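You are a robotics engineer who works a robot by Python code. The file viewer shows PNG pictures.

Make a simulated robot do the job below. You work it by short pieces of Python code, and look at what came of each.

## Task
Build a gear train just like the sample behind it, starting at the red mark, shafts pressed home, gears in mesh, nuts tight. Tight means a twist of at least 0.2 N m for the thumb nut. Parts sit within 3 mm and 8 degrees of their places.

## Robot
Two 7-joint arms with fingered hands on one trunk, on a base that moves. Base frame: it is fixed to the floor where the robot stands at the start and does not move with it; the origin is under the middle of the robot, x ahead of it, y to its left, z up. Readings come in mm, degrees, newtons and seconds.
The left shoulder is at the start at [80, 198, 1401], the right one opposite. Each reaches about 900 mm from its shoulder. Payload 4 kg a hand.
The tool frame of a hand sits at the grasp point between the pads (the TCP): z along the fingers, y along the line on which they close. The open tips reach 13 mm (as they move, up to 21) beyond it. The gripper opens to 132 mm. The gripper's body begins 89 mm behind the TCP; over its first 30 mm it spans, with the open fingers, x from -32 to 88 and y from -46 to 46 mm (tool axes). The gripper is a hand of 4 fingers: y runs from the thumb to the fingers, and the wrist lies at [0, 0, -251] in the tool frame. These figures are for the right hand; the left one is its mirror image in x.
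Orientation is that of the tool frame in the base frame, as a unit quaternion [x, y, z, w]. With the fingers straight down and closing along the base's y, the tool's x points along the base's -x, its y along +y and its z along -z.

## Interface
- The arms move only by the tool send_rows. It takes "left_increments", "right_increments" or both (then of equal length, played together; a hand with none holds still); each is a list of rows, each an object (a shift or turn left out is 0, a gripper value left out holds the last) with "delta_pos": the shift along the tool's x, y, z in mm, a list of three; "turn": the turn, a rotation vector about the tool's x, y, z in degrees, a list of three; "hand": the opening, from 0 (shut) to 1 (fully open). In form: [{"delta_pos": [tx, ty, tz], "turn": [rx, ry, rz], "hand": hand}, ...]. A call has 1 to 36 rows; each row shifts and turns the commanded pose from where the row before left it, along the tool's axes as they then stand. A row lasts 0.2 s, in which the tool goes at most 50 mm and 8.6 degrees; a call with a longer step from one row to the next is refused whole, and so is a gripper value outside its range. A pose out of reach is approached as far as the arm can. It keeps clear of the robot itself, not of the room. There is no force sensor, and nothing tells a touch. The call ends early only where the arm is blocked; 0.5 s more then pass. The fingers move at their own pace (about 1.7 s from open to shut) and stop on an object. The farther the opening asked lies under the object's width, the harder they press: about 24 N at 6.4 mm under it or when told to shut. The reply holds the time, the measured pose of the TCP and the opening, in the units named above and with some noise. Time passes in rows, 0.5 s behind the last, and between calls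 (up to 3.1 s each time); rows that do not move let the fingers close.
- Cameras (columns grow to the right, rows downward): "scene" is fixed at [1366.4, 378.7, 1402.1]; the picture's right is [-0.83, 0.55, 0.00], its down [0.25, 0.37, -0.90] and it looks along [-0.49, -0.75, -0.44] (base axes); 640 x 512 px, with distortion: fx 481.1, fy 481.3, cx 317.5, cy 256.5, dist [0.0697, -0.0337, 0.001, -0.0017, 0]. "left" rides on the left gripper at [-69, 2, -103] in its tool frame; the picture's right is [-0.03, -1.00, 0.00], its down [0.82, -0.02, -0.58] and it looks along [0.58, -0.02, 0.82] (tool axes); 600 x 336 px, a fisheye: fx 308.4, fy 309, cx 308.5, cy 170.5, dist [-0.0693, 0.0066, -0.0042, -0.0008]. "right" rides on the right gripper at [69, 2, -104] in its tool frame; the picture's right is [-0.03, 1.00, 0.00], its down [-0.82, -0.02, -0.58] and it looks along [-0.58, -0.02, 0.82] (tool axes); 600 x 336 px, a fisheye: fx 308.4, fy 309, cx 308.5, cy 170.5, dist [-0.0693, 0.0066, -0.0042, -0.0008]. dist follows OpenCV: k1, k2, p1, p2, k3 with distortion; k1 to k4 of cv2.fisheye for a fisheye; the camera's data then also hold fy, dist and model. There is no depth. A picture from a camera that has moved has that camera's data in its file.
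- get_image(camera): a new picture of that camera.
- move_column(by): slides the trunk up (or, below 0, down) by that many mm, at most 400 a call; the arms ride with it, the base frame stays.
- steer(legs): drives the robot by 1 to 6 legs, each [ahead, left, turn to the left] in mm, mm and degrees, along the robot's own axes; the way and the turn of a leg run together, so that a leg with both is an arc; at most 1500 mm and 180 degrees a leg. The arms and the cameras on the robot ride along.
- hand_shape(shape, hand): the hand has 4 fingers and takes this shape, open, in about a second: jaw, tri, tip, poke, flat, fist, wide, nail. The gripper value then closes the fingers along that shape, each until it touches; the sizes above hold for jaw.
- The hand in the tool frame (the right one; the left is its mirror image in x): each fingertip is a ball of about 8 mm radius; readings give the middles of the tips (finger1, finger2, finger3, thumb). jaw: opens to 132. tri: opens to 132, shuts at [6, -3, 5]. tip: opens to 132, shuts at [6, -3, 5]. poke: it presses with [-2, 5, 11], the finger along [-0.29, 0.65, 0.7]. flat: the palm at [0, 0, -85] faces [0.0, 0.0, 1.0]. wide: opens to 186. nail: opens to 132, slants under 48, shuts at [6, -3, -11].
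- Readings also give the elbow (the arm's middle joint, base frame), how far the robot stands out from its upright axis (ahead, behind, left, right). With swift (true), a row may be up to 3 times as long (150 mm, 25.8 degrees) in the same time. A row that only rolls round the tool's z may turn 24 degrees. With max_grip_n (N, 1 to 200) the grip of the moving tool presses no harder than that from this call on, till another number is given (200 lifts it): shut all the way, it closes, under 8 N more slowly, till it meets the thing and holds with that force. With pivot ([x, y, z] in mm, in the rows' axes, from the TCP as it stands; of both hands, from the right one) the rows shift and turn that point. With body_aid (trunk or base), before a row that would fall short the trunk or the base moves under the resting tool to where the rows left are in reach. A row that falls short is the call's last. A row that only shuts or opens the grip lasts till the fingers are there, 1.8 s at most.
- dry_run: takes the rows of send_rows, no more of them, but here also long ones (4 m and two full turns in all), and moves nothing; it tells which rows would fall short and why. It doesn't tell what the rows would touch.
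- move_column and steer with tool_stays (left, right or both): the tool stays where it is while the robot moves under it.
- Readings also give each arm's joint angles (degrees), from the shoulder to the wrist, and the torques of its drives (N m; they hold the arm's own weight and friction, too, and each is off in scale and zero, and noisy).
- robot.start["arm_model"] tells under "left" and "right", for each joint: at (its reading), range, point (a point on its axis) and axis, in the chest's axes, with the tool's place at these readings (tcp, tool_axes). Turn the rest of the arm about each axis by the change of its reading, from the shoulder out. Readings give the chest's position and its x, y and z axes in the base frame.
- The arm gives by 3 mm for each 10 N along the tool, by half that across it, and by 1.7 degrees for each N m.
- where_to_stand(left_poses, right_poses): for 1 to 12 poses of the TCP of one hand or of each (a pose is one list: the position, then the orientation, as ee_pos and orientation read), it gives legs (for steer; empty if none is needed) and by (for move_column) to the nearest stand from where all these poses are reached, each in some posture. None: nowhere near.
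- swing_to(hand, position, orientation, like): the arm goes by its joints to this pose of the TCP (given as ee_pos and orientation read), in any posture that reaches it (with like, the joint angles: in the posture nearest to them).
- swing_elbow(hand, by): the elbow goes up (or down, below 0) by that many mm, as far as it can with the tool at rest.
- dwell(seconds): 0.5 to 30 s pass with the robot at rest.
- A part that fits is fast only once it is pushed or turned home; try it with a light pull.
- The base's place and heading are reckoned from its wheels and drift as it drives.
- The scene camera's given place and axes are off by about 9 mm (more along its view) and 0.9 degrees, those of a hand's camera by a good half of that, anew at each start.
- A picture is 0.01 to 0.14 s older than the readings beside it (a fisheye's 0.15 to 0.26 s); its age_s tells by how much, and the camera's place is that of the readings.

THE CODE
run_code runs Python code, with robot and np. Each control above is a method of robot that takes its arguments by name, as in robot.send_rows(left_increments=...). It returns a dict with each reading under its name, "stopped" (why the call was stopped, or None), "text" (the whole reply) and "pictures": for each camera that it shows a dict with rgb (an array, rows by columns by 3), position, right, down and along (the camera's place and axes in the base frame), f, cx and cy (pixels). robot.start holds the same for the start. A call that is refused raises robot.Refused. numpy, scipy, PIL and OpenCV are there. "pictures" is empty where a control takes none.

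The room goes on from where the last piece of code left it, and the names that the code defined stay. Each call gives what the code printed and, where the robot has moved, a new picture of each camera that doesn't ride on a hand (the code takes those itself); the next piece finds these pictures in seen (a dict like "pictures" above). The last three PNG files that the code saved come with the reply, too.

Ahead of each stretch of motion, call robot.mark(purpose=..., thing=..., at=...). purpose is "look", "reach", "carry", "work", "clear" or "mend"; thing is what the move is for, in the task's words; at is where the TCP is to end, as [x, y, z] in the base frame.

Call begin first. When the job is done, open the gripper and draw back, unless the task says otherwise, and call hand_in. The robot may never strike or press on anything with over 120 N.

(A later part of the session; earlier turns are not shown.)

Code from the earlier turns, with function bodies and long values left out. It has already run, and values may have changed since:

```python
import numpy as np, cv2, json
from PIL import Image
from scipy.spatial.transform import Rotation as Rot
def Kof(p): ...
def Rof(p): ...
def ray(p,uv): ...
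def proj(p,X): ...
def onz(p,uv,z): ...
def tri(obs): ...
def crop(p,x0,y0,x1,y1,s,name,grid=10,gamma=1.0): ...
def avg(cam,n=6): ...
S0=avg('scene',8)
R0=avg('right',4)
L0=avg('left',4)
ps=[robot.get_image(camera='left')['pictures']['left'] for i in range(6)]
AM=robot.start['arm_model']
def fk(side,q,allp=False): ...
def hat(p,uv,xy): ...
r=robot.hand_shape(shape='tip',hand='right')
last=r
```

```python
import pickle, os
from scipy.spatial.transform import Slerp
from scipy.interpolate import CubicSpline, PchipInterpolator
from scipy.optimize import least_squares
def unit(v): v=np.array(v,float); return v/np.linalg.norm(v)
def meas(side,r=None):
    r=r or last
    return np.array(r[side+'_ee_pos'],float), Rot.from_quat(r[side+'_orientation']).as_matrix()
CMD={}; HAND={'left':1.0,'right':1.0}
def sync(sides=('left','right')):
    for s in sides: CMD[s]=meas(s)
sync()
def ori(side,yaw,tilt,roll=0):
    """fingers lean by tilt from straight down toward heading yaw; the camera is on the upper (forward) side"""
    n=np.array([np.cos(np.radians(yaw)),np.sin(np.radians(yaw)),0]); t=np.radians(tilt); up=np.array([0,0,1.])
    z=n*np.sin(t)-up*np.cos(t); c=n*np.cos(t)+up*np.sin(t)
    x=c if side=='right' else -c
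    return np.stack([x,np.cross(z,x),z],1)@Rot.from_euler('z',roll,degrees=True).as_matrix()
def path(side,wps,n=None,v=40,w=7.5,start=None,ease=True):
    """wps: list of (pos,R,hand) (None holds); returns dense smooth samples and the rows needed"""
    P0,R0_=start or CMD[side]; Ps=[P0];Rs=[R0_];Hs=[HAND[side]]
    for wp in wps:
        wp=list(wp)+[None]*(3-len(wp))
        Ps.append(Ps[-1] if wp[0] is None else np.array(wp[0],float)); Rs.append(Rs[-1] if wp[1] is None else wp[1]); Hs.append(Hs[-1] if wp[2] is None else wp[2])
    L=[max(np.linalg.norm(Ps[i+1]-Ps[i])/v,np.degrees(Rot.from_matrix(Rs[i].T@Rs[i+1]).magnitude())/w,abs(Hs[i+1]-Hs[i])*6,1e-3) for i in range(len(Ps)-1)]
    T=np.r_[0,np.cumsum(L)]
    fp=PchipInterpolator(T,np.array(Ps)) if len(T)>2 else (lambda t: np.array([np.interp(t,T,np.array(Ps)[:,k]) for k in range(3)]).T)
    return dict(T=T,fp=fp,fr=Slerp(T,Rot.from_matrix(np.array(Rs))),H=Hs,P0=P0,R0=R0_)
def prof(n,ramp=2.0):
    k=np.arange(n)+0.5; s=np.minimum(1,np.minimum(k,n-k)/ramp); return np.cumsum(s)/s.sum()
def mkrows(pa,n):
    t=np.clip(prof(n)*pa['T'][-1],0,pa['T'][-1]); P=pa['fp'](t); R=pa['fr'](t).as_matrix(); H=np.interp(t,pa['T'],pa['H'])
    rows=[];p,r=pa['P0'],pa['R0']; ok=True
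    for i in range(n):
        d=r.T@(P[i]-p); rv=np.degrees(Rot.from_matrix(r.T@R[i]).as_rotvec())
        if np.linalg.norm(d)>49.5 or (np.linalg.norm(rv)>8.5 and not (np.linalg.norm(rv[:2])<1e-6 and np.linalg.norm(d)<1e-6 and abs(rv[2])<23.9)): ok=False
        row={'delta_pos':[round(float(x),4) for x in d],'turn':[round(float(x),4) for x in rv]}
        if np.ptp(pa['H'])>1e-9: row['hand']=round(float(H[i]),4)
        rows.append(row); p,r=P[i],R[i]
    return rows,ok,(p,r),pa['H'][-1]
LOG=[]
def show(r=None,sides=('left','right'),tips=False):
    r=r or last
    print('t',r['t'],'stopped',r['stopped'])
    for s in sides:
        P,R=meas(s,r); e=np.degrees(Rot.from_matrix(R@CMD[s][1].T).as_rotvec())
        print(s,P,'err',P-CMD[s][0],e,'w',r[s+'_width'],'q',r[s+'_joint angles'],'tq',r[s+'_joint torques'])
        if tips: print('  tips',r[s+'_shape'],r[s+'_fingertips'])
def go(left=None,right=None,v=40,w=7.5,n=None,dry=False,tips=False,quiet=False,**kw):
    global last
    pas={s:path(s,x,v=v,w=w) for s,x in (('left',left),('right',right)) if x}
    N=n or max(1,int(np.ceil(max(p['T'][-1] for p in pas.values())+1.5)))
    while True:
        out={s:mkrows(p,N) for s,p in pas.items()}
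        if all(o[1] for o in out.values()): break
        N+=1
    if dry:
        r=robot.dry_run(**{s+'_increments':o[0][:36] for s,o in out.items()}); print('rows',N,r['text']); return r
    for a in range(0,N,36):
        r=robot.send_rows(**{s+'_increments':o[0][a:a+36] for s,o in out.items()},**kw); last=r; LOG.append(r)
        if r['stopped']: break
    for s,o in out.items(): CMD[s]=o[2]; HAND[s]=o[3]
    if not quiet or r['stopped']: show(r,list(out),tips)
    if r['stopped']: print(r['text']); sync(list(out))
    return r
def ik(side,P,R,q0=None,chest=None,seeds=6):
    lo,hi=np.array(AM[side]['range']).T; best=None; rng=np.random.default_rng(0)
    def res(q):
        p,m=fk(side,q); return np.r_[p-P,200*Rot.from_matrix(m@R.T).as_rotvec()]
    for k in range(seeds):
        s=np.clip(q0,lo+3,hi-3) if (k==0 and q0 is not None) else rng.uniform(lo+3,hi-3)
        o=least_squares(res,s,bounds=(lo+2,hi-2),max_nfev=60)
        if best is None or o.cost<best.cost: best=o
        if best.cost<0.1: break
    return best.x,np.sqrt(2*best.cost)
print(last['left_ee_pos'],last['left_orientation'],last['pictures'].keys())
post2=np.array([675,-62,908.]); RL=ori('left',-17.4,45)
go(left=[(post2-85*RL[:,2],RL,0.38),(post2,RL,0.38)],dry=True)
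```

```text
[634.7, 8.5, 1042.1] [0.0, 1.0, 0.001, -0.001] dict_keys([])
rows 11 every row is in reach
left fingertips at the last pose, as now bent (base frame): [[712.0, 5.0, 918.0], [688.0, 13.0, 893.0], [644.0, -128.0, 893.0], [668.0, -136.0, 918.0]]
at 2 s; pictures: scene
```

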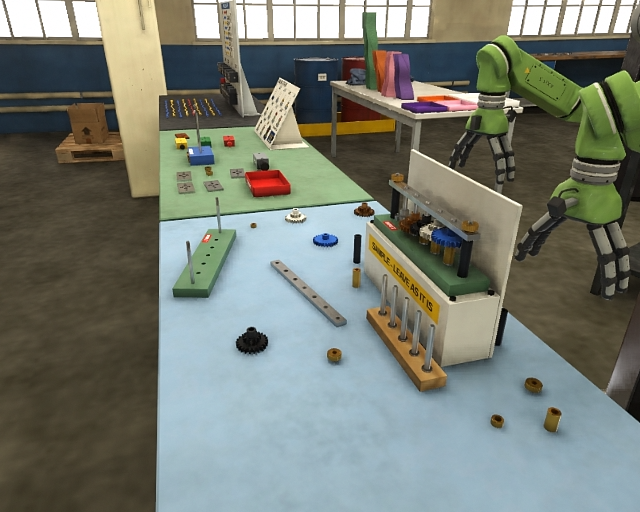

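```python
O_T=np.array([1014,-1008.]); eD=unit([-0.954,0.299]); eS=unit([0.299,0.954])
def ds(P): q=np.array(P)[:2]-O_T; return np.array([q@eD,q@eS])
def xy(d,s): return O_T+d*eD+s*eS
for n,uv in [('h1',(216,239.3)),('h2',(211.6,247)),('h3',(207.5,254.6)),('h4',(203,263)),('h5',(197.8,272.4))]:
    P=onz(S0,uv,866); print(n,P,ds(P))
def test(side,d0,s0,d,s,z,yaw,tilt,ch=1400,q0=None):
    P=np.array([d-d0-4,-(s-s0),z-ch]); q,e=ik(side,P,ori(side,yaw,tilt),q0=AM[side]['at'],seeds=5)
    pts=fk(side,q,True)[2]
    return 'err %.1f q %s elbow %s wrist %s'%(e,np.round(q),np.round(pts[3]+[4,0,ch]),np.round(pts[5]+[4,0,ch]))
for d0 in [-200,-300]:
  s0=450
  print('d0',d0)
  for nm,side,d,s,z,yaw,tilt in [('h1','left',143,215,890,-18,40),('h5','left',88,385,890,-18,40),('h1','right',143,215,950,-18,40),('h5','right',88,385,950,-18,40),('h1','right',143,215,950,72,40),('h5','right',88,385,950,72,40),('h1','right',143,215,950,0,0),('h5','right',88,385,950,0,0),
     ('rack4','right',437,854,950,-10,40),('rack4','right',437,854,950,0,0),('grey','left',641,284,875,0,40),('mid','left',657,389,865,-10,40),('t2','right',562,1007,875,-30,40)]:
    print(nm,side,yaw,tilt,test(side,d0,s0,d,s,z,yaw,tilt,1350))
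```

```text
h1 [ 940.46 -758.4   866.  ] [144.82 216.18]
h2 [ 969.07 -719.26  866.  ] [129.22 262.09]
h3 [ 994.97 -682.78  866.  ] [115.42 304.64]
h4 [1021.65 -645.06  866.  ] [101.25 348.62]
h5 [1049.7  -606.01  866.  ] [ 86.16 394.27]
d0 -200
h1 left -18 40 err 26.8 q [  35.  -64.   39.  113. -162.   70. -170.] elbow [ -74.   90. 1109.] wrist [ 175.  265. 1061.]
h5 left -18 40 err 0.0 q [-58. -46.   4. 138. 131.  78. -68.] elbow [ -30.  374. 1085.] wrist [ 134.  115. 1083.]
h1 right -18 40 err 0.0 q [ -77.    7.   55.   36.    3. -124. -138.] elbow [ 122.  -15. 1137.] wrist [ 189.  285. 1143.]
h5 right -18 40 err 0.0 q [ -80.  -14.   26.  106.   24. -158. -125.] elbow [  86. -167. 1030.] wrist [ 134.  115. 1143.]
h1 right 72 40 err 39.4 q [ -46.  -45.   93.   40. -162.   59. -147.] elbow [ 103. -173. 1146.] wrist [ 315.   45. 1104.]
h5 right 72 40 err 35.1 q [ -25.  -64.   59.  101. -162.   78. -167.] elbow [ -37. -250. 1106.] wrist [ 243. -123. 1105.]
h1 right 0 0 err 18.9 q [-59.   4.  55.  50. 131. 132. -79.] elbow [ 171.  -45. 1129.] wrist [ 325.  212. 1197.]
h5 right 0 0 err 2.4 q [-52. -37.  78.  72. 120. 148. -98.] elbow [ 103. -168. 1114.] wrist [ 286.   63. 1200.]
rack4 right -10 40 err 0.6 q [  24.   25.  -12.  102.  162.   92. -130.] elbow [ 213. -256. 1044.] wrist [ 478. -375. 1143.]
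rack4 right 0 0 err 0.0 q [  20.   52.    0.   49.  135.  127. -156.] elbow [ 350. -297. 1174.] wrist [ 637. -404. 1201.]
grey left 0 40 err 14.4 q [ -3.  64. -12.  19.   5. -34. 104.] elbow [ 386.  182. 1202.] wrist [ 662.  168. 1068.]
mid left -10 40 err 40.7 q [-10.  63. -12.  19.   7. -30.  98.] elbow [ 380.  146. 1198.] wrist [ 650.   98. 1061.]
t2 right -30 40 err 24.2 q [ 26.  64. -12.  19. 162.  33. -87.] elbow [ 355. -331. 1202.] wrist [ 602. -454. 1068.]
d0 -300
h1 left -18 40 err 17.6 q [  27.  -64.   76.   74. -162.   69. -166.] elbow [   9.  162. 1119.] wrist [ 279.  299. 1064.]
h5 left -18 40 err 1.2 q [ -28.  -25.   -7.  137.  151.   78. -102.] elbow [ -32.  259. 1036.] wrist [ 235.  116. 1083.]
h1 right -18 40 err 0.0 q [-67.  18.  45.  34. 104. 111. -44.] elbow [ 167.    3. 1145.] wrist [ 289.  285. 1143.]
h5 right -18 40 err 0.1 q [-64. -24.  55.  79.  96. 125. -63.] elbow [ 102. -153. 1072.] wrist [ 234.  115. 1143.]
h1 right 72 40 err 24.4 q [ -38.  -19.   93.   12. -162.   61. -155.] elbow [ 172. -125. 1179.] wrist [ 408.   62. 1119.]
h5 right 72 40 err 24.4 q [ -20.  -64.   93.   62. -162.   75. -170.] elbow [  45. -209. 1147.] wrist [ 332. -104. 1117.]
h1 right 0 0 err 0.0 q [ -50.   38.   16.   53.   51. -136. -169.] elbow [ 248.    3. 1149.] wrist [ 443.  235. 1201.]
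h5 right 0 0 err 0.1 q [ -40.  -10.   55.   72.  108.  162. -122.] elbow [ 169. -121. 1092.] wrist [ 388.   65. 1201.]
rack4 right -10 40 err 40.9 q [  25.   16.   61.    4. -162.   47. -136.] elbow [ 279. -288. 1189.] wrist [ 549. -413. 1109.]
rack4 right 0 0 err 36.8 q [  18.   77.  -12.   19.  153.   90. -134.] elbow [ 396. -296. 1274.] wrist [ 681. -386. 1204.]
grey left 0 40 err 97.9 q [ -2.  65. -12.  19.   4. -26. 101.] elbow [ 388.  186. 1207.] wrist [ 667.  173. 1078.]
mid left -10 40 err 125.5 q [-10.  65. -12.  18. 162.  24. -85.] elbow [ 383.  143. 1206.] wrist [ 656.   93. 1074.]
t2 right -30 40 err 98.3 q [ 23.  65. -12.  19. 162.  27. -82.] elbow [ 363. -318. 1208.] wrist [ 619. -429. 1078.]
at 2 s; pictures: none, as the robot has not moved
```

```python
def planar(q2,q3,q4):
    a=np.radians(q2); b=a+np.radians(q3); c=b+np.radians(q4)
    def rot(v,t): return np.array([v[0]*np.cos(t)-v[1]*np.sin(t),v[0]*np.sin(t)+v[1]*np.cos(t)])
    e=rot([0,-168],a)+rot([36,-168],b); w=e+rot([-36,-305],c); return e,w,np.degrees(c)-90
G=np.meshgrid(np.arange(-64,123,2.),np.arange(-24,94,2.),np.arange(4,146,2.),indexing='ij')
e,w,pit=planar(*[g.ravel() for g in G])
for tilt in [0,15,30]:
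    gam=pit+90-tilt; ok=(gam<116)&(gam>54)
    t=np.radians(tilt); r=w[0]+251*np.sin(t); dz=-(w[1]-251*np.cos(t))
    print('tilt',tilt)
    for h in [250,300,350,400,450,500,550]:
        m=ok&(abs(dz-h)<3)
        print('  shoulder above TCP',h,'r',r[m].min().round(),r[m].max().round())
```

```text
tilt 0
  shoulder above TCP 250 r 483.0 647.0
  shoulder above TCP 300 r 446.0 645.0
  shoulder above TCP 350 r 375.0 639.0
  shoulder above TCP 400 r 92.0 629.0
  shoulder above TCP 450 r 65.0 616.0
  shoulder above TCP 500 r 27.0 598.0
  shoulder above TCP 550 r -44.0 575.0
tilt 15
  shoulder above TCP 250 r 435.0 712.0
  shoulder above TCP 300 r 246.0 710.0
  shoulder above TCP 350 r 166.0 703.0
  shoulder above TCP 400 r 154.0 693.0
  shoulder above TCP 450 r 125.0 677.0
  shoulder above TCP 500 r 86.0 659.0
  shoulder above TCP 550 r 45.0 634.0
tilt 30
  shoulder above TCP 250 r 222.0 772.0
  shoulder above TCP 300 r 228.0 767.0
  shoulder above TCP 350 r 222.0 758.0
  shoulder above TCP 400 r 205.0 744.0
  shoulder above TCP 450 r 170.0 719.0
  shoulder above TCP 500 r 169.0 684.0
  shoulder above TCP 550 r 211.0 627.0
at 2 s; pictures: none, as the robot has not moved
```

```python
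RL=ori('left',-17.4,20,180)
nB=np.array([0.954,-0.299,0])
pre=np.array([675,-62,972.])-nB*45
mid=np.array([620,-10,1020.])
Rm=Slerp([0,1],Rot.from_matrix([CMD['left'][1],RL]))(0.45).as_matrix()
r=go(left=[(mid,Rm,0.4),(pre,RL,0.4)],w=8.2,dry=True)
if 'every row' in r['text']:
    robot.mark(purpose="reach",thing="black post behind the sample",at=pre.tolist())
    go(left=[(mid,Rm,0.4),(pre,RL,0.4)],w=8.2,tips=True)
```

```text
rows 22 every row is in reach
left fingertips at the last pose, as now bent (base frame): [[595.0, -113.0, 961.0], [627.0, -123.0, 974.0], [671.0, 18.0, 974.0], [639.0, 28.0, 961.0]]
t 7.2 stopped None
left [631.9 -46.9 973. ] err [-0.17  1.64  1.  ] [ 0.15 -0.07 -0.1 ] w 52.9 q [-25.0, 34.7, -2.3, 77.4, 142.2, 109.4, 61.8] tq [0.72, 15.96, 12.15, 6.12, -0.1, -0.37, -0.06]
  tips tri [[-17.5, 34.0, 5.5], [17.8, 34.3, 5.3], [17.9, -34.3, 6.0], [-17.1, -34.9, 5.6]]
at 7 s; pictures: scene
```

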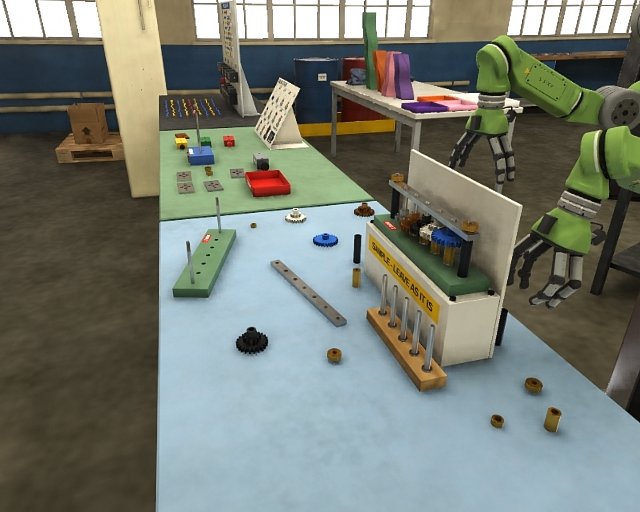

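```python
PICS={}
def snap(cam,name=None,n=4,save=None,s=2,gamma=0.85):
    p=avg(cam,n); p['t']=last['t']
    if cam!='scene': p['tool']=meas(cam); p['cmd']=CMD[cam]
    if name: PICS[name]=p; pickle.dump(p,open('pic_%s.pkl'%name,'wb'))
    if save: crop(p,0,0,p['rgb'].shape[1],p['rgb'].shape[0],s,save,grid=20,gamma=gamma)
    return p
L1=snap('left','L1',save='a.png')
print(L1['position'],L1['along'],L1['age_s'])
P,R=meas('left'); print(R.T@(L1['position']-P), R.T@Rof(L1))
print(proj(L1,[[675,-62,924],[675,-62,850]]))
S1=snap('scene','S1'); crop(S1,490,160,640,350,5,'b.png',gamma=0.7)
```

```text
[ 536.7  -19.4 1046.6] [ 0.79 -0.23 -0.57] 0.233
[ -67.87    2.18 -103.08] [[-0.03  0.82  0.58]
 [-1.   -0.02 -0.02]
 [-0.   -0.58  0.82]]
[[305.26 140.85]
 [306.43  69.47]]
at 7 s; pictures: a.png, b.png
```

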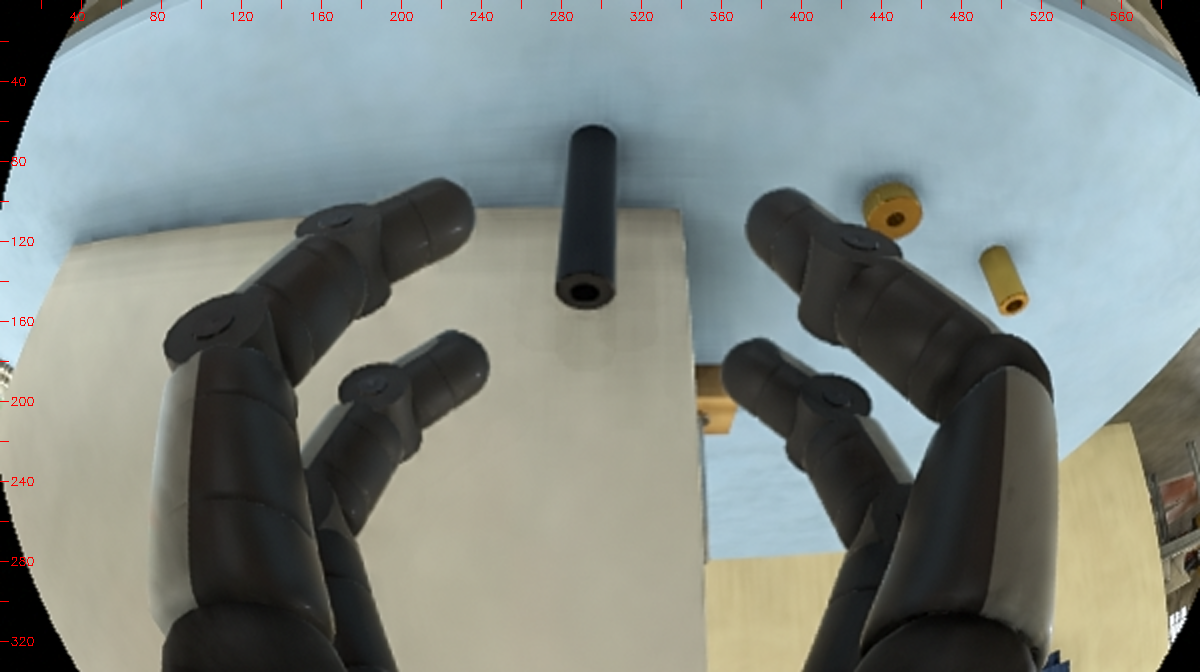

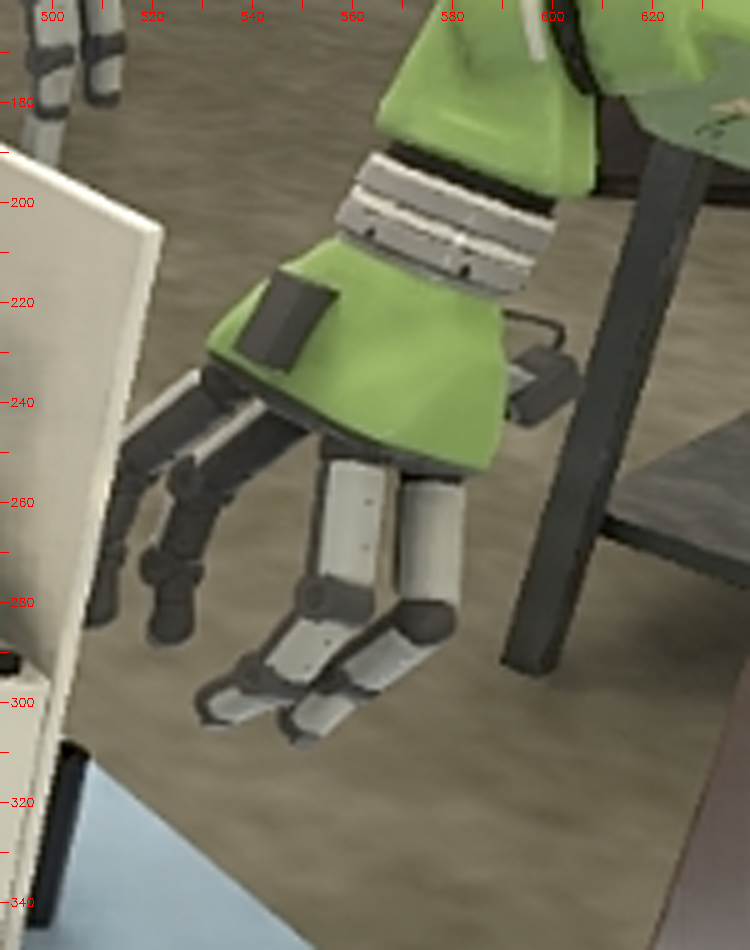

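```python
print(L1['position'])
for uv in [(565,211),(555,212),(530,230),(575,260),(352,280),(583,335)]: print(uv,onz(L1,uv,0),ray(L1,uv))
crop(L1,200,50,420,220,6,'a.png',gamma=0.6)
crop(L1,420,80,600,336,4,'b.png',gamma=0.9)
print('post top',tri([(L1,(292.3,145)),(L0,(412,36))]))
print('nut2',tri([(L1,(447.5,109)),(S0,(533.6,382.2))]))
print('t2',tri([(L1,(507.5,151.5)),(S0,(554,411.3))]))
print('board corner',tri([(L1,(340,105)),(S0,(492,357))]))
print('board base',onz(L1,(340,105),850),onz(L1,(290,104),850),onz(L1,(38,121),850))
```

```text
[ 536.7  -19.4 1046.6]
(565, 211) [3613.14 2253.94    0.  ] [ 0.78  0.57 -0.26]
(555, 212) [3535.73 2030.01    0.  ] [ 0.79  0.54 -0.28]
(530, 230) [3930.78 1803.78    0.  ] [ 0.85  0.46 -0.26]
(575, 260) [8285.56 5596.35    0.  ] [ 0.8   0.58 -0.11]
(352, 280) [4685.47 -596.89    0.  ] [ 0.96 -0.13 -0.24]
(583, 335) [-5401.47 -4327.04     0.  ] [0.8  0.58 0.14]
post top (array([673.99, -68.87, 925.97]), [array([ 1.7, -0.7]), array([1.5, 0.4])])
nut2 (array([729.71,  52.03, 864.52]), [array([ 2.7, -1.5]), array([-1.9, -0.8])])
t2 (array([783.11, 119.08, 883.95]), [array([ 1.1, -0.5]), array([-1.1, -0.3])])
board corner (array([715.61, -39.69, 851.38]), [array([ 4.8, -3.5]), array([-2.5, -1.9])])
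board base [719.99 -44.74 850.  ] [707.19 -86.29 850.  ] [ 605.69 -405.48  850.  ]
at 7 s; pictures: a.png, b.png
```

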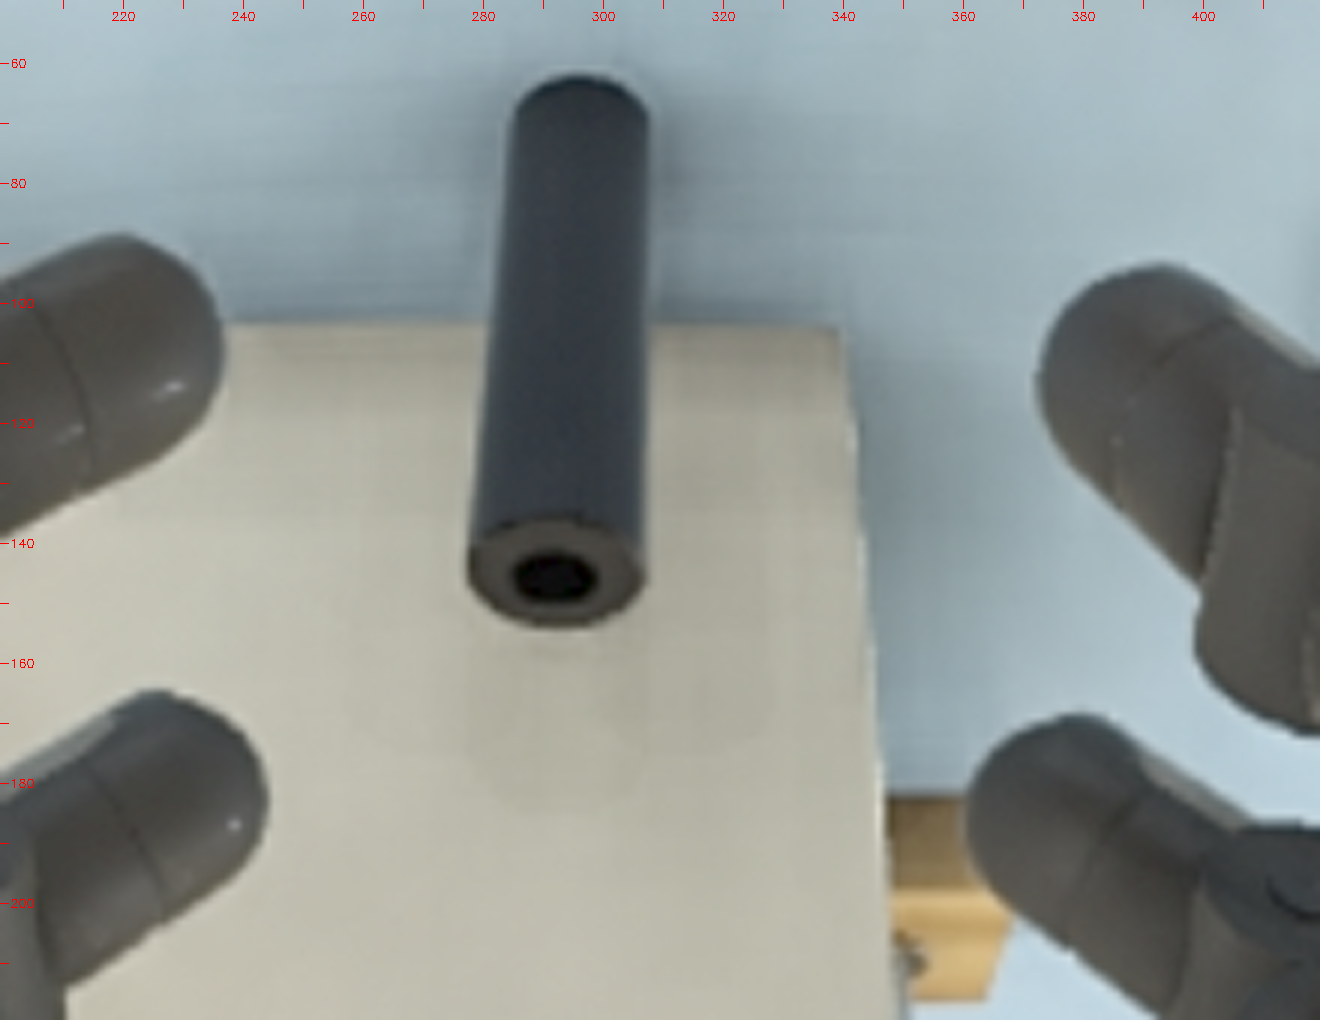

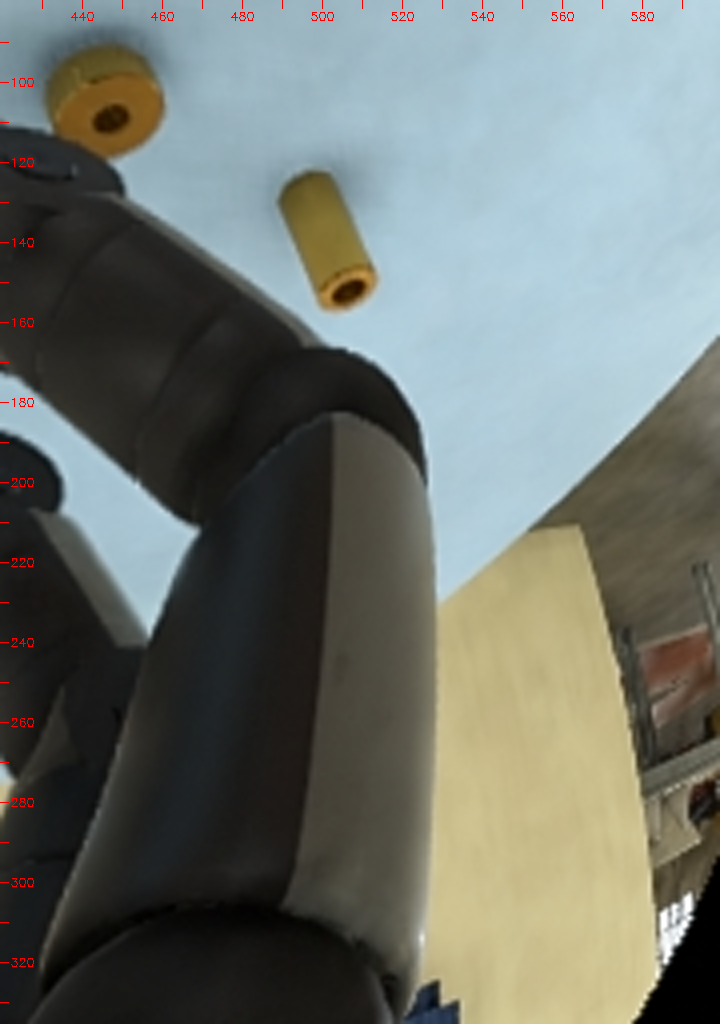

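```python
from scipy.ndimage import map_coordinates, gaussian_filter1d
def sample(img,pts):
    return np.stack([map_coordinates(img[...,k],[pts[...,1],pts[...,0]],order=1,mode='nearest') for k in range(3)],-1)
def edges(img,uv,nr,rng,pol=0):
    ts=np.arange(-rng-1,rng+1.01,0.25); S=sample(img,uv[:,None,:]+nr[:,None,:]*ts[None,:,None])
    g=gaussian_filter1d(S,2.5,axis=1,order=1,mode='nearest')*4
    if isinstance(pol,(int,float)): m=np.linalg.norm(g,axis=2) if pol==0 else np.maximum(0,pol*g.sum(2)/np.sqrt(3))
    else: m=np.maximum(0,g@unit(pol))
    m2=m*np.exp(-0.5*(ts/(1.5*rng))**2); i=np.argmax(m2[:,4:-4],1)+4; k=np.arange(len(i))
    a,b,c=m[k,i-1],m[k,i],m[k,i+1]; off=np.clip(0.5*(a-c)/np.minimum(a-2*b+c,-1e-6),-1,1)
    return ts[i]+off*0.25,b
def basis(ax,toward):
    ax=unit(ax); u=unit(toward-ax*(toward@ax)); return u,np.cross(ax,u)
def circ(p,C,r,ax=(0,0,1),a0=-180,a1=180,n=40):
    """angle 0 faces the camera"""
    u,v=basis(ax,p['position']-C); a=np.radians(np.linspace(a0,a1,n))
    return C+r*(np.cos(a)[:,None]*u+np.sin(a)[:,None]*v)
def sides(p,A,B,r,f0=0.05,f1=0.95,n=14):
    ax=unit(B-A); w=p['position']-A; u,v=basis(ax,w); c=r/(w@u); s=np.sqrt(1-c*c); t=np.linspace(f0,f1,n)[:,None]
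    return [A+t*(B-A)+r*(c*u+s*v),(A+t*(B-A)+r*(c*u-s*v))[::-1]]
def sph(p,C,r,toward,half=70,n=20):
    w=p['position']-C; D=np.linalg.norm(w); u,v=basis(w,np.array(toward,float)); a=np.radians(np.linspace(-half,half,n))
    return C+w/D*r*r/D+r*np.sqrt(1-(r/D)**2)*(np.cos(a)[:,None]*u+np.sin(a)[:,None]*v)
def fit(model,x0,sig=None,rngs=(5,3,2,1.5),gmin=4,name=None,box=None,s=6,verbose=True,gamma=0.7):
    """model(x) -> list of (pic, 3D curve[, polarity]); normals point outward for circ/sides/sph (approximately)"""
    x0=np.array(x0,float); x=x0.copy(); sig=np.full(len(x),1e3) if sig is None else np.array(sig,float)
    for rng in rngs:
        cs=model(x); E=[]
        for c in cs:
            p=c[0]
            if 'fl' not in p: p['fl']=p['rgb'].astype(np.float32)
            uv=proj(p,c[1]); t=np.gradient(uv,axis=0); t/=np.linalg.norm(t,axis=1)[:,None]+1e-9; nr=np.c_[-t[:,1],t[:,0]]
            d,g=edges(p['fl'],uv,nr,rng,c[2] if len(c)>2 else 0)
            w=(g>gmin)*np.minimum(1,g/15)*(uv[:,0]>2)*(uv[:,1]>2)*(uv[:,0]<p['rgb'].shape[1]-3)*(uv[:,1]<p['rgb'].shape[0]-3)
            if 'mask' in p: w=w*p['mask'][np.clip(uv[:,1].astype(int),0,p['rgb'].shape[0]-1),np.clip(uv[:,0].astype(int),0,p['rgb'].shape[1]-1)]
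            E.append((uv+nr*d[:,None],nr,w))
        def res(y,prior=True):
            o=[((proj(c[0],c[1])-e)*nr).sum(1)*w for c,(e,nr,w) in zip(model(y),E)]
            o=np.concatenate(o); k=max(0.4,rng/4); o=np.sign(o)*k*np.sqrt(np.log1p((o/k)**2))
            return np.r_[o,(y-x0)/sig] if prior else o
        o=least_squares(res,x,x_scale=np.minimum(sig,1.0),method='lm'); x=o.x
    rms=np.sqrt(np.mean(res(x,False)**2)); fit.sd=np.sqrt(np.diag(np.linalg.pinv(o.jac.T@o.jac)))*0.7; fit.rms=rms
    if verbose: print('fit',x,'sd',fit.sd,'rms %.2f'%rms)
    if name: overlay(model(x),name,box,s,E,gamma)
    return x
def overlay(cs,name,box=None,s=6,E=None,gamma=0.7,pad=14,maxw=1300):
    ids=[]; 
    for c in cs:
        if not any(c[0]['rgb'] is i['rgb'] for i in ids): ids.append(c[0])
    tiles=[]
    for p in ids:
        mine=[k for k,c in enumerate(cs) if c[0]['rgb'] is p['rgb']]; U=np.concatenate([proj(cs[k][0],cs[k][1]).reshape(-1,2) for k in mine]); H,W=p['rgb'].shape[:2]
        x0,y0,x1,y1=box or (int(max(0,U[:,0].min()-pad)),int(max(0,U[:,1].min()-pad)),int(min(W,U[:,0].max()+pad)),int(min(H,U[:,1].max()+pad)))
        ss=min(s,maxw/len(ids)/(x1-x0),800/(y1-y0))
        im=np.clip(cv2.resize(255*(p['rgb'][y0:y1,x0:x1].astype(np.float32)/255)**gamma,None,fx=ss,fy=ss,interpolation=cv2.INTER_CUBIC),0,255).astype(np.uint8).copy()
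        for k in mine:
            for q in proj(cs[k][0],cs[k][1]).reshape(-1,2): cv2.circle(im,(int(((q[0]-x0+.5)*ss-.5)*16),int(((q[1]-y0+.5)*ss-.5)*16)),20,(255,0,0),-1,cv2.LINE_AA,4)
        cv2.putText(im,'%d,%d x%.1f'%(x0,y0,ss),(2,12),0,0.4,(255,255,0),1); tiles.append(im)
    h=max(t.shape[0] for t in tiles); Image.fromarray(np.hstack([np.pad(t,((0,h-t.shape[0]),(0,4),(0,0))) for t in tiles])).save(name)
# nominal mounts from the start
MNT={}
for s_,p in (('left',L0),('right',R0)):
    P,R=meas(s_,robot.start); R2=np.array(robot.start['chest axes']).T@np.array(AM[s_]['tool_axes']).T
    print(np.degrees(Rot.from_matrix(R.T@Rot.from_matrix(R2).as_matrix()).as_rotvec()))
    MNT[s_]=(R.T@(p['position']-P),R.T@Rof(p)); print(MNT[s_])
CAL={'left':np.zeros(6),'right':np.zeros(6),'scene':np.zeros(6)}
def toolof(p,side):
    R=Rof(p.get('raw',p))@MNT[side][1].T; return p.get('raw',p)['position']-R@MNT[side][0],R
def cal(p,side,c=None):
    c=CAL[side] if c is None else c; raw=p.get('raw',p); R=Rof(raw); q=dict(p); q['raw']=raw
    if 'fl' not in p: p['fl']=p['rgb'].astype(np.float32); q['fl']=p['fl']
    R2=R@Rot.from_rotvec(np.radians(c[3:])).as_matrix(); q['position']=raw['position']+R@c[:3]; q['right'],q['down'],q['along']=R2.T; return q
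L0['tips']=np.array(robot.start['left_fingertips']); R0['tips']=np.array(robot.start['right_fingertips']); L1['tips']=np.array(last['left_fingertips'])
print(toolof(L1,'left')[0],CMD['left'][0])
def tipcurves(p,side,c,r=8):
    q=cal(p,side,c); P,R=toolof(p,side); out=[]
    for t in p['tips']:
        op=abs(t[1]); dirn=np.array([0,-np.sign(t[1])*(1.0 if op<50 else 0.25),0.7])
        out.append((q,sph(q,P+R@t,r,R@dirn,half=65)))
    return out
x=fit(lambda x: tipcurves(L1,'left',x[:6],x[6])+tipcurves(L0,'left',x[:6],x[6]),[0,0,0,0,0,0,8],[4,4,4,.5,.5,.5,.5],rngs=(12,8,4,2,1.5),name='a.png')
```

```text
[ 0.11 -0.21 -0.  ]
(array([ -71.7 ,    0.7 , -102.54]), array([[-0.02,  0.82,  0.58],
       [-1.  , -0.02, -0.02],
       [-0.  , -0.58,  0.82]]))
[ 0.12 -0.21 -0.12]
(array([  70.81,    0.87, -104.36]), array([[-0.02, -0.82, -0.58],
       [ 1.  , -0.02, -0.01],
       [ 0.  , -0.58,  0.82]]))
[634.55 -49.25 974.56] [632.07 -48.54 972.  ]
fit [ 1.23  3.98  4.83 -0.08 -0.03  0.02  8.16] sd [0.41 0.55 0.29 0.24 0.16 0.08 0.09] rms 0.46
at 7 s; pictures: a.png
```

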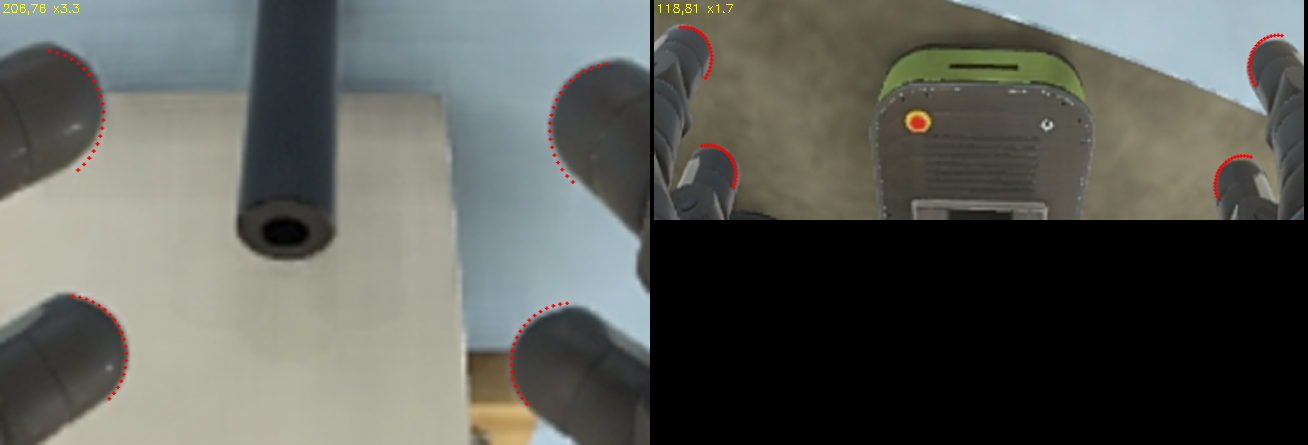

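```python
CAL['left']=x[:6]*[1,1,1,0,0,0]
x=fit(lambda x: tipcurves(L1,'left',np.r_[x[:3],0,0,0],x[3])+tipcurves(L0,'left',np.r_[x[:3],0,0,0],x[3]),np.r_[CAL['left'][:3],8],[4,4,4,.5],rngs=(4,2,1.5))
CAL['left']=np.r_[x[:3],0,0,0]
R0['tips']=np.array(robot.start['right_fingertips'])
x=fit(lambda x: tipcurves(R0,'right',np.r_[x[:3],0,0,0],8.1),[0,0,0],[4,4,4],rngs=(12,8,4,2,1.5),name='b.png')
CAL['right']=np.r_[x[:3],0,0,0]
def tube(p,A,B,r,ri=None,bottom=True,top=True,f0=0.05,f1=0.95,toparc=180):
    """A bottom centre, B top centre"""
    A=np.array(A,float);B=np.array(B,float); ax=B-A; out=[(p,c) for c in sides(p,A,B,r,f0,f1)]
    if bottom: out.append((p,circ(p,A,r,ax,-70,70,14)))
    if top: out.append((p,circ(p,B,r,ax,180-toparc/2+15,180+toparc/2-15,14)))
    if ri: out.append((p,circ(p,B,ri,ax,-170,170,18)))
    return out
c0,c1=cal(L0,'left'),cal(L1,'left')
print(tri([(c1,(292.3,145)),(c0,(412,36))]))
X=tri([(c1,(292.3,145)),(c0,(412,36))])[0]
x=fit(lambda x: sum([tube(p,[x[0],x[1],x[2]],[x[0],x[1],x[3]],x[4],x[5]) for p in (c0,c1)],[]),[X[0],X[1],850,X[2],9,4],name='a.png')
x=fit(lambda x: sum([tube(p,[x[0],x[1],x[2]],[x[0],x[1],x[3]],x[4],x[5]) for p in (c1,)],[]),x,[5,5,1,5,1,1],name='c.png')
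b=onz(c1,(290,103.5),x[2]); print('board',b,(b[:2]-x[:2])@nB[:2])
```

```text
fit [1.15 4.11 4.84 8.16] sd [0.06 0.1  0.29 0.09] rms 0.46
fit [ 0.93  4.08 -3.57] sd [0.1  0.12 0.23] rms 0.46
(array([669.63, -65.8 , 936.07]), [array([ 1.4, -0.6]), array([1.2, 0.3])])
fit [669.34 -66.56 856.56 936.73   8.47   8.5 ] sd [0.13 0.09 1.   0.2  0.08 0.18] rms 0.38
fit [676.11 -69.14 856.94 931.02   8.79   8.78] sd [0.54 0.21 0.69 0.52 0.11 0.21] rms 0.23
board [707.54 -84.59 856.94] 34.607047180175826
at 7 s; pictures: b.png, a.png, c.png
```

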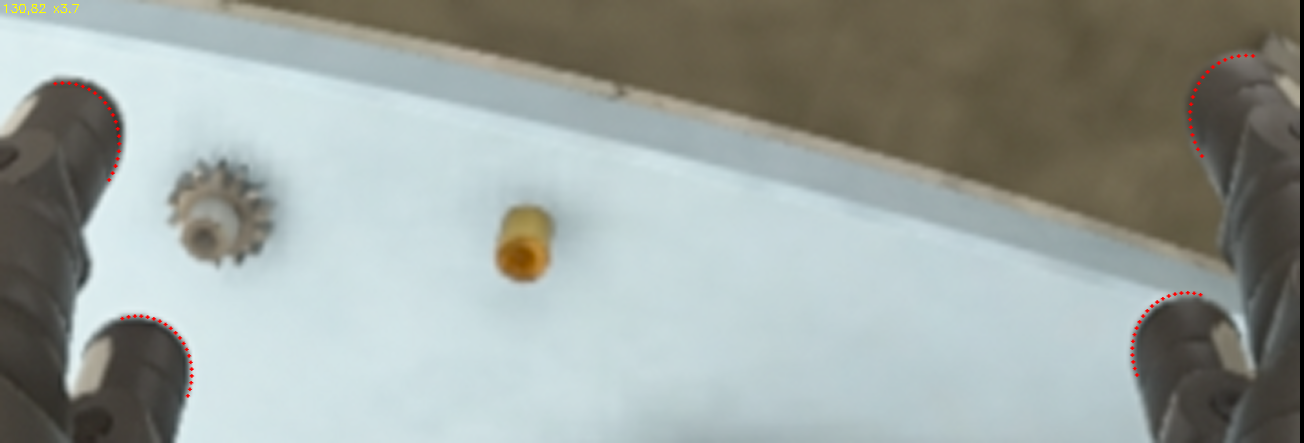

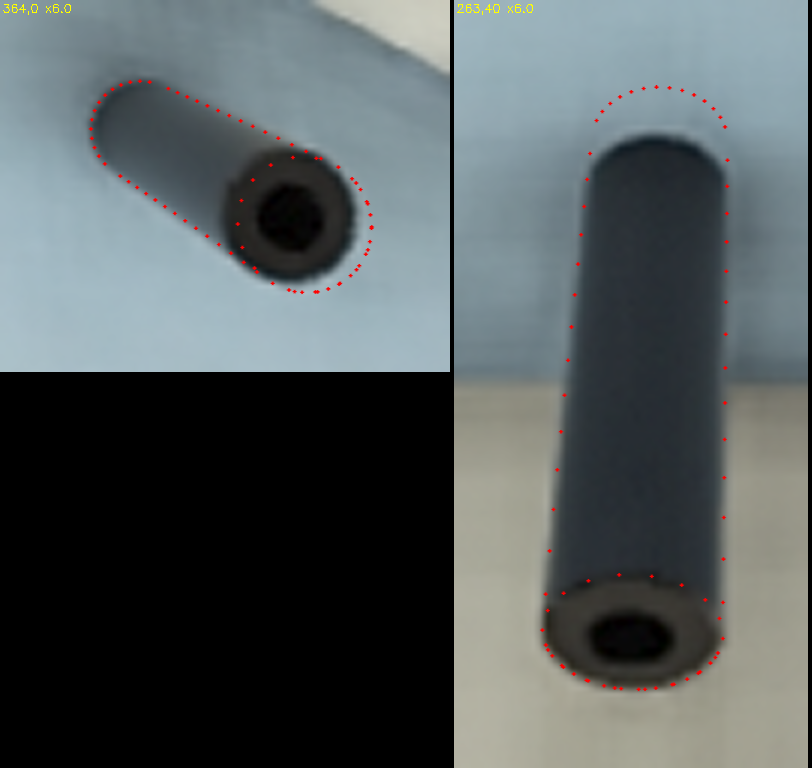

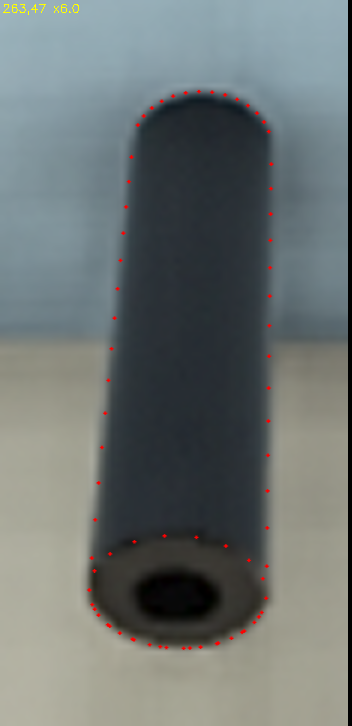

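```python
def relgoal(side,p,Pw,Rw=None):
    """command pose that brings the tool (as derived from picture p) to Pw, Rw"""
    P,R=toolof(p,side); Pc,Rc=p['cmd']
    return Pc+(np.array(Pw)-P), (Rc if Rw is None else Rw@R.T@Rc)
P,R=toolof(L1,'left')
tgt=np.array([676.5,-69.3,907])-R@np.array([18,0,5.5])
g,_=relgoal('left',L1,tgt); print(g)
robot.mark(purpose="reach",thing="black post behind the sample",at=g.tolist())
go(left=[(g,None,0.27)],v=20,tips=True)
```

```text
[656.08 -62.96 903.49]
t 8.8 stopped None
left [656.2 -61.4 903.2] err [ 0.12  1.56 -0.29] [ 0.06  0.06 -0.12] w 36.5 q [-25.2, 42.8, -8.9, 59.6, 151.6, 87.6, 72.4] tq [0.2, 16.46, 13.07, 6.63, -0.15, -0.23, -0.09]
  tips tri [[-18.3, 26.4, 5.2], [17.7, 26.1, 4.4], [17.5, -25.9, 5.6], [-17.7, -25.7, 5.1]]
at 9 s; pictures: scene
```

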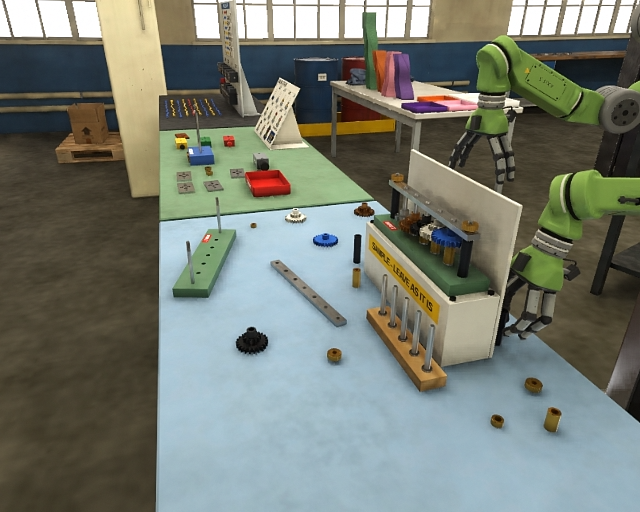

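```python
L2=snap('left','L2',save='a.png'); L2['tips']=np.array(last['left_fingertips'])
print(toolof(L2,'left')[0]-CMD['left'][0], toolof(L1,'left')[0]-L1['cmd'][0], np.degrees(Rot.from_matrix(toolof(L2,'left')[1]@toolof(L1,'left')[1].T).as_rotvec()))
c2=cal(L2,'left')
x=fit(lambda x: sum([tube(p,[x[0],x[1],x[2]],[x[0],x[1],x[3]],x[4]) for p in (c1,c2)],[]),[676.1,-69.1,857,931,8.8],rngs=(8,5,3,2),name='b.png')
P,R=toolof(L2,'left'); print(R.T@(np.array([x[0],x[1],907])-P))
```

```text
[ 2.38 -0.67  1.04] [ 2.48 -0.7   2.56] [-0.12  0.06 -0.02]
fit [678.6  -71.16 853.8  928.62   9.11] sd [0.63 0.22 0.76 0.33 0.09] rms 0.50
[21.03  1.14  4.96]
at 9 s; pictures: a.png, b.png
```

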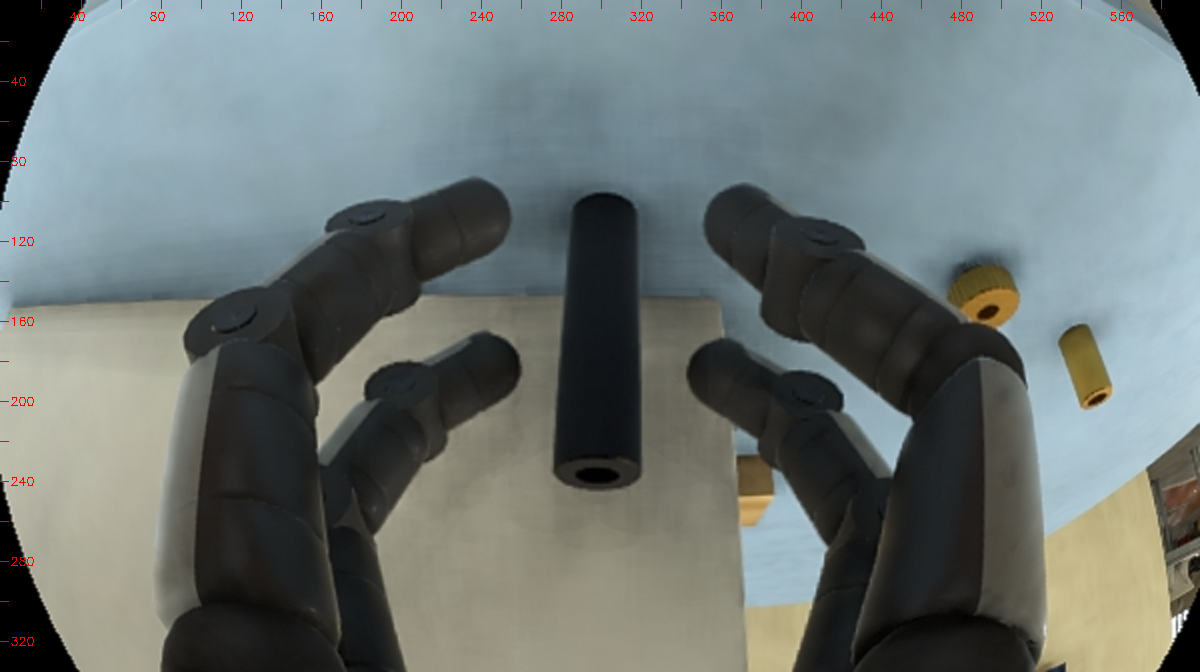

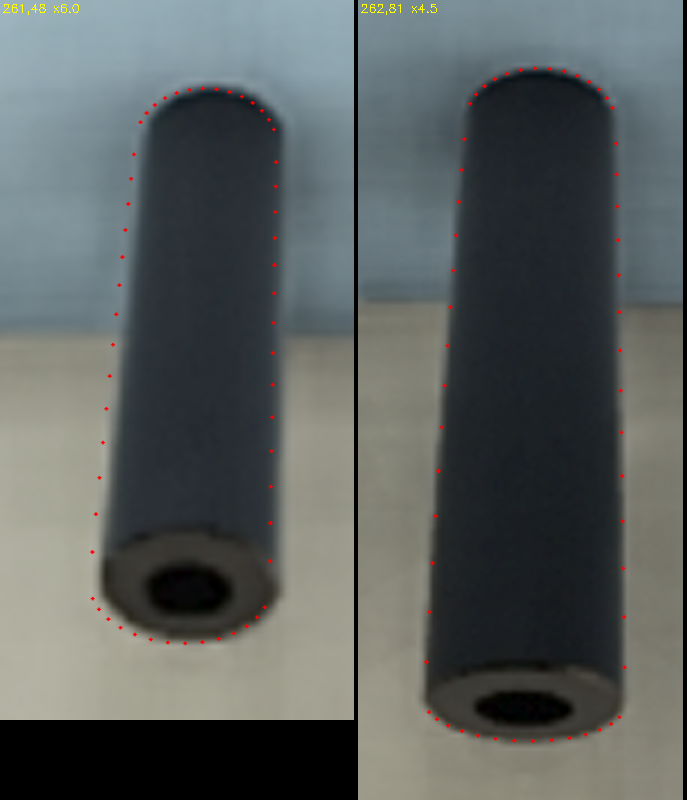

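```python
def rows(side,rs,quiet=False,tips=True,**kw):
    """raw rows: (delta_pos in base axes or None, hand or None[, turn in tool axes])"""
    global last
    P,R=CMD[side]; out=[]
    for r_ in rs:
        r_=list(r_)+[None]*(3-len(r_)); row={}
        if r_[0] is not None: row['delta_pos']=[round(float(a),4) for a in R.T@np.array(r_[0],float)]; P=P+np.array(r_[0],float)
        if r_[2] is not None: row['turn']=[round(float(a),4) for a in r_[2]]; R=R@Rot.from_rotvec(np.radians(r_[2])).as_matrix()
        if r_[1] is not None: row['hand']=float(r_[1]); HAND[side]=float(r_[1])
        if not row: row={'delta_pos':[0,0,0]}
        out.append(row)
    r=robot.send_rows(**{side+'_increments':out},**kw); last=r; LOG.append(r); CMD[side]=(P,R)
    if not quiet or r['stopped']: show(r,[side],tips)
    if r['stopped']: print(r['text']); sync([side])
    return r
R=CMD['left'][1]
rows('left',[(R@np.array([2.0,0.8,0.7]),0.2),(None,0.15),(None,0.085),(None,None)])
```

```text
t 10.8 stopped None
left [658.1 -61.9 903. ] err [ 0.23  2.46 -0.51] [ 0.12 -0.18  0.02] w 10.7 q [-25.3, 43.2, -9.0, 59.0, 151.7, 87.2, 72.6] tq [0.24, 17.28, 12.94, 6.5, -0.18, -0.36, -0.02]
  tips tri [[-18.4, 12.7, 4.9], [17.9, 12.6, 4.9], [18.1, -12.5, 4.6], [-18.1, -13.8, 5.8]]
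at 11 s; pictures: scene
```

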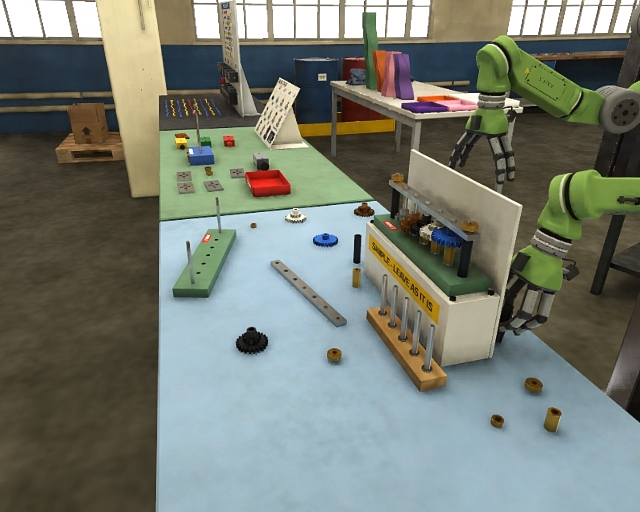

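```python
L3=snap('left','L3',save='a.png'); L3['tips']=np.array(last['left_fingertips'])
print(toolof(L3,'left')[0]-CMD['left'][0])
c3=cal(L3,'left')
```

```text
[ 2.93 -1.15  1.27]
at 11 s; pictures: a.png
```

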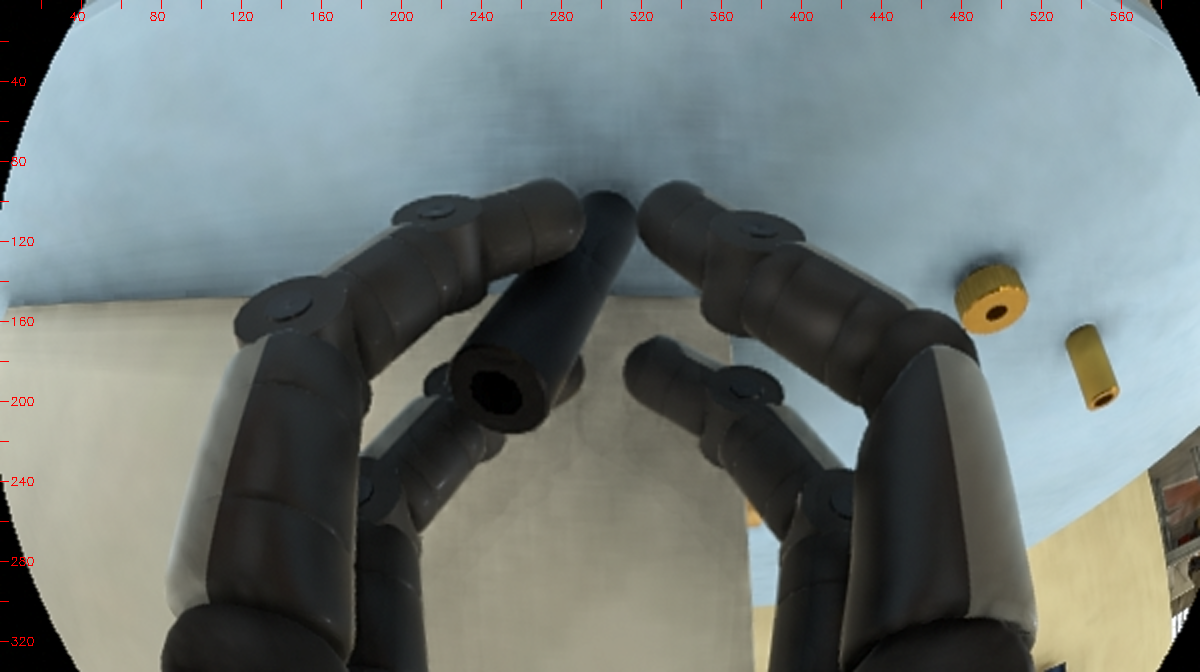

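```python
crop(L3,180,70,400,240,6,'a.png',gamma=0.45)
P,R=toolof(L3,'left')
top=c3['position']+ray(c3,(249,194))*111
print('top',top,R.T@(top-P))
def axv(a,b): return unit([a,b,1])
def m(x):
    A=np.array(x[:3]); ax=axv(x[3],x[4]); B=A+74.5*ax
    s=sides(c3,A,B,9,0.45,0.95)
    return [(c3,s[0]),(c3,s[1]),(c3,circ(c3,A,9,ax,-50,50,10)),(c3,circ(c3,B,9,ax,80,280,20))]
A=np.array([677.5,-70.5,857]); d=(top-A)/(top-A)[2]; print(np.linalg.norm(top-A))
x=fit(m,[*A,d[0],d[1]],[3,3,2,.2,.2],rngs=(8,5,3,2),gmin=1.5,name='b.png',gamma=0.45)
A=x[:3];ax=axv(*x[3:]); print('tilt',np.degrees(np.arccos(ax[2])),'A tool',R.T@(A-P),'B tool',R.T@(A+74.5*ax-P))
for t in L3['tips']:
    w=P+R@t-A; print(t,'along',w@ax,'dist',np.linalg.norm(w-ax*(w@ax)))
S3=snap('scene','S3'); crop(S3,480,270,570,360,8,'c.png',gamma=0.6)
```

```text
top [653.66 -83.06 922.55] [  4.6   18.89 -17.21]
70.86743653020585
fit [676.89 -71.4  860.97  -0.47  -0.11] sd [0.36 0.21 0.38 0.01 0.01] rms 0.33
tilt 25.56602352925571 A tool [ 1.13  0.77 47.02] B tool [ -1.89  17.28 -25.56]
[-18.4  12.7   4.9] along 44.476961795589965 dist 17.891088688996344
[17.9 12.6  4.9] along 42.98107435381941 dist 18.65498877910083
[ 18.1 -12.5   4.6] along 37.704414729363144 dist 29.018484605096067
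[-18.1 -13.8   5.8] along 37.71691139764147 dist 29.31050645780936
at 11 s; pictures: a.png, b.png, c.png
```

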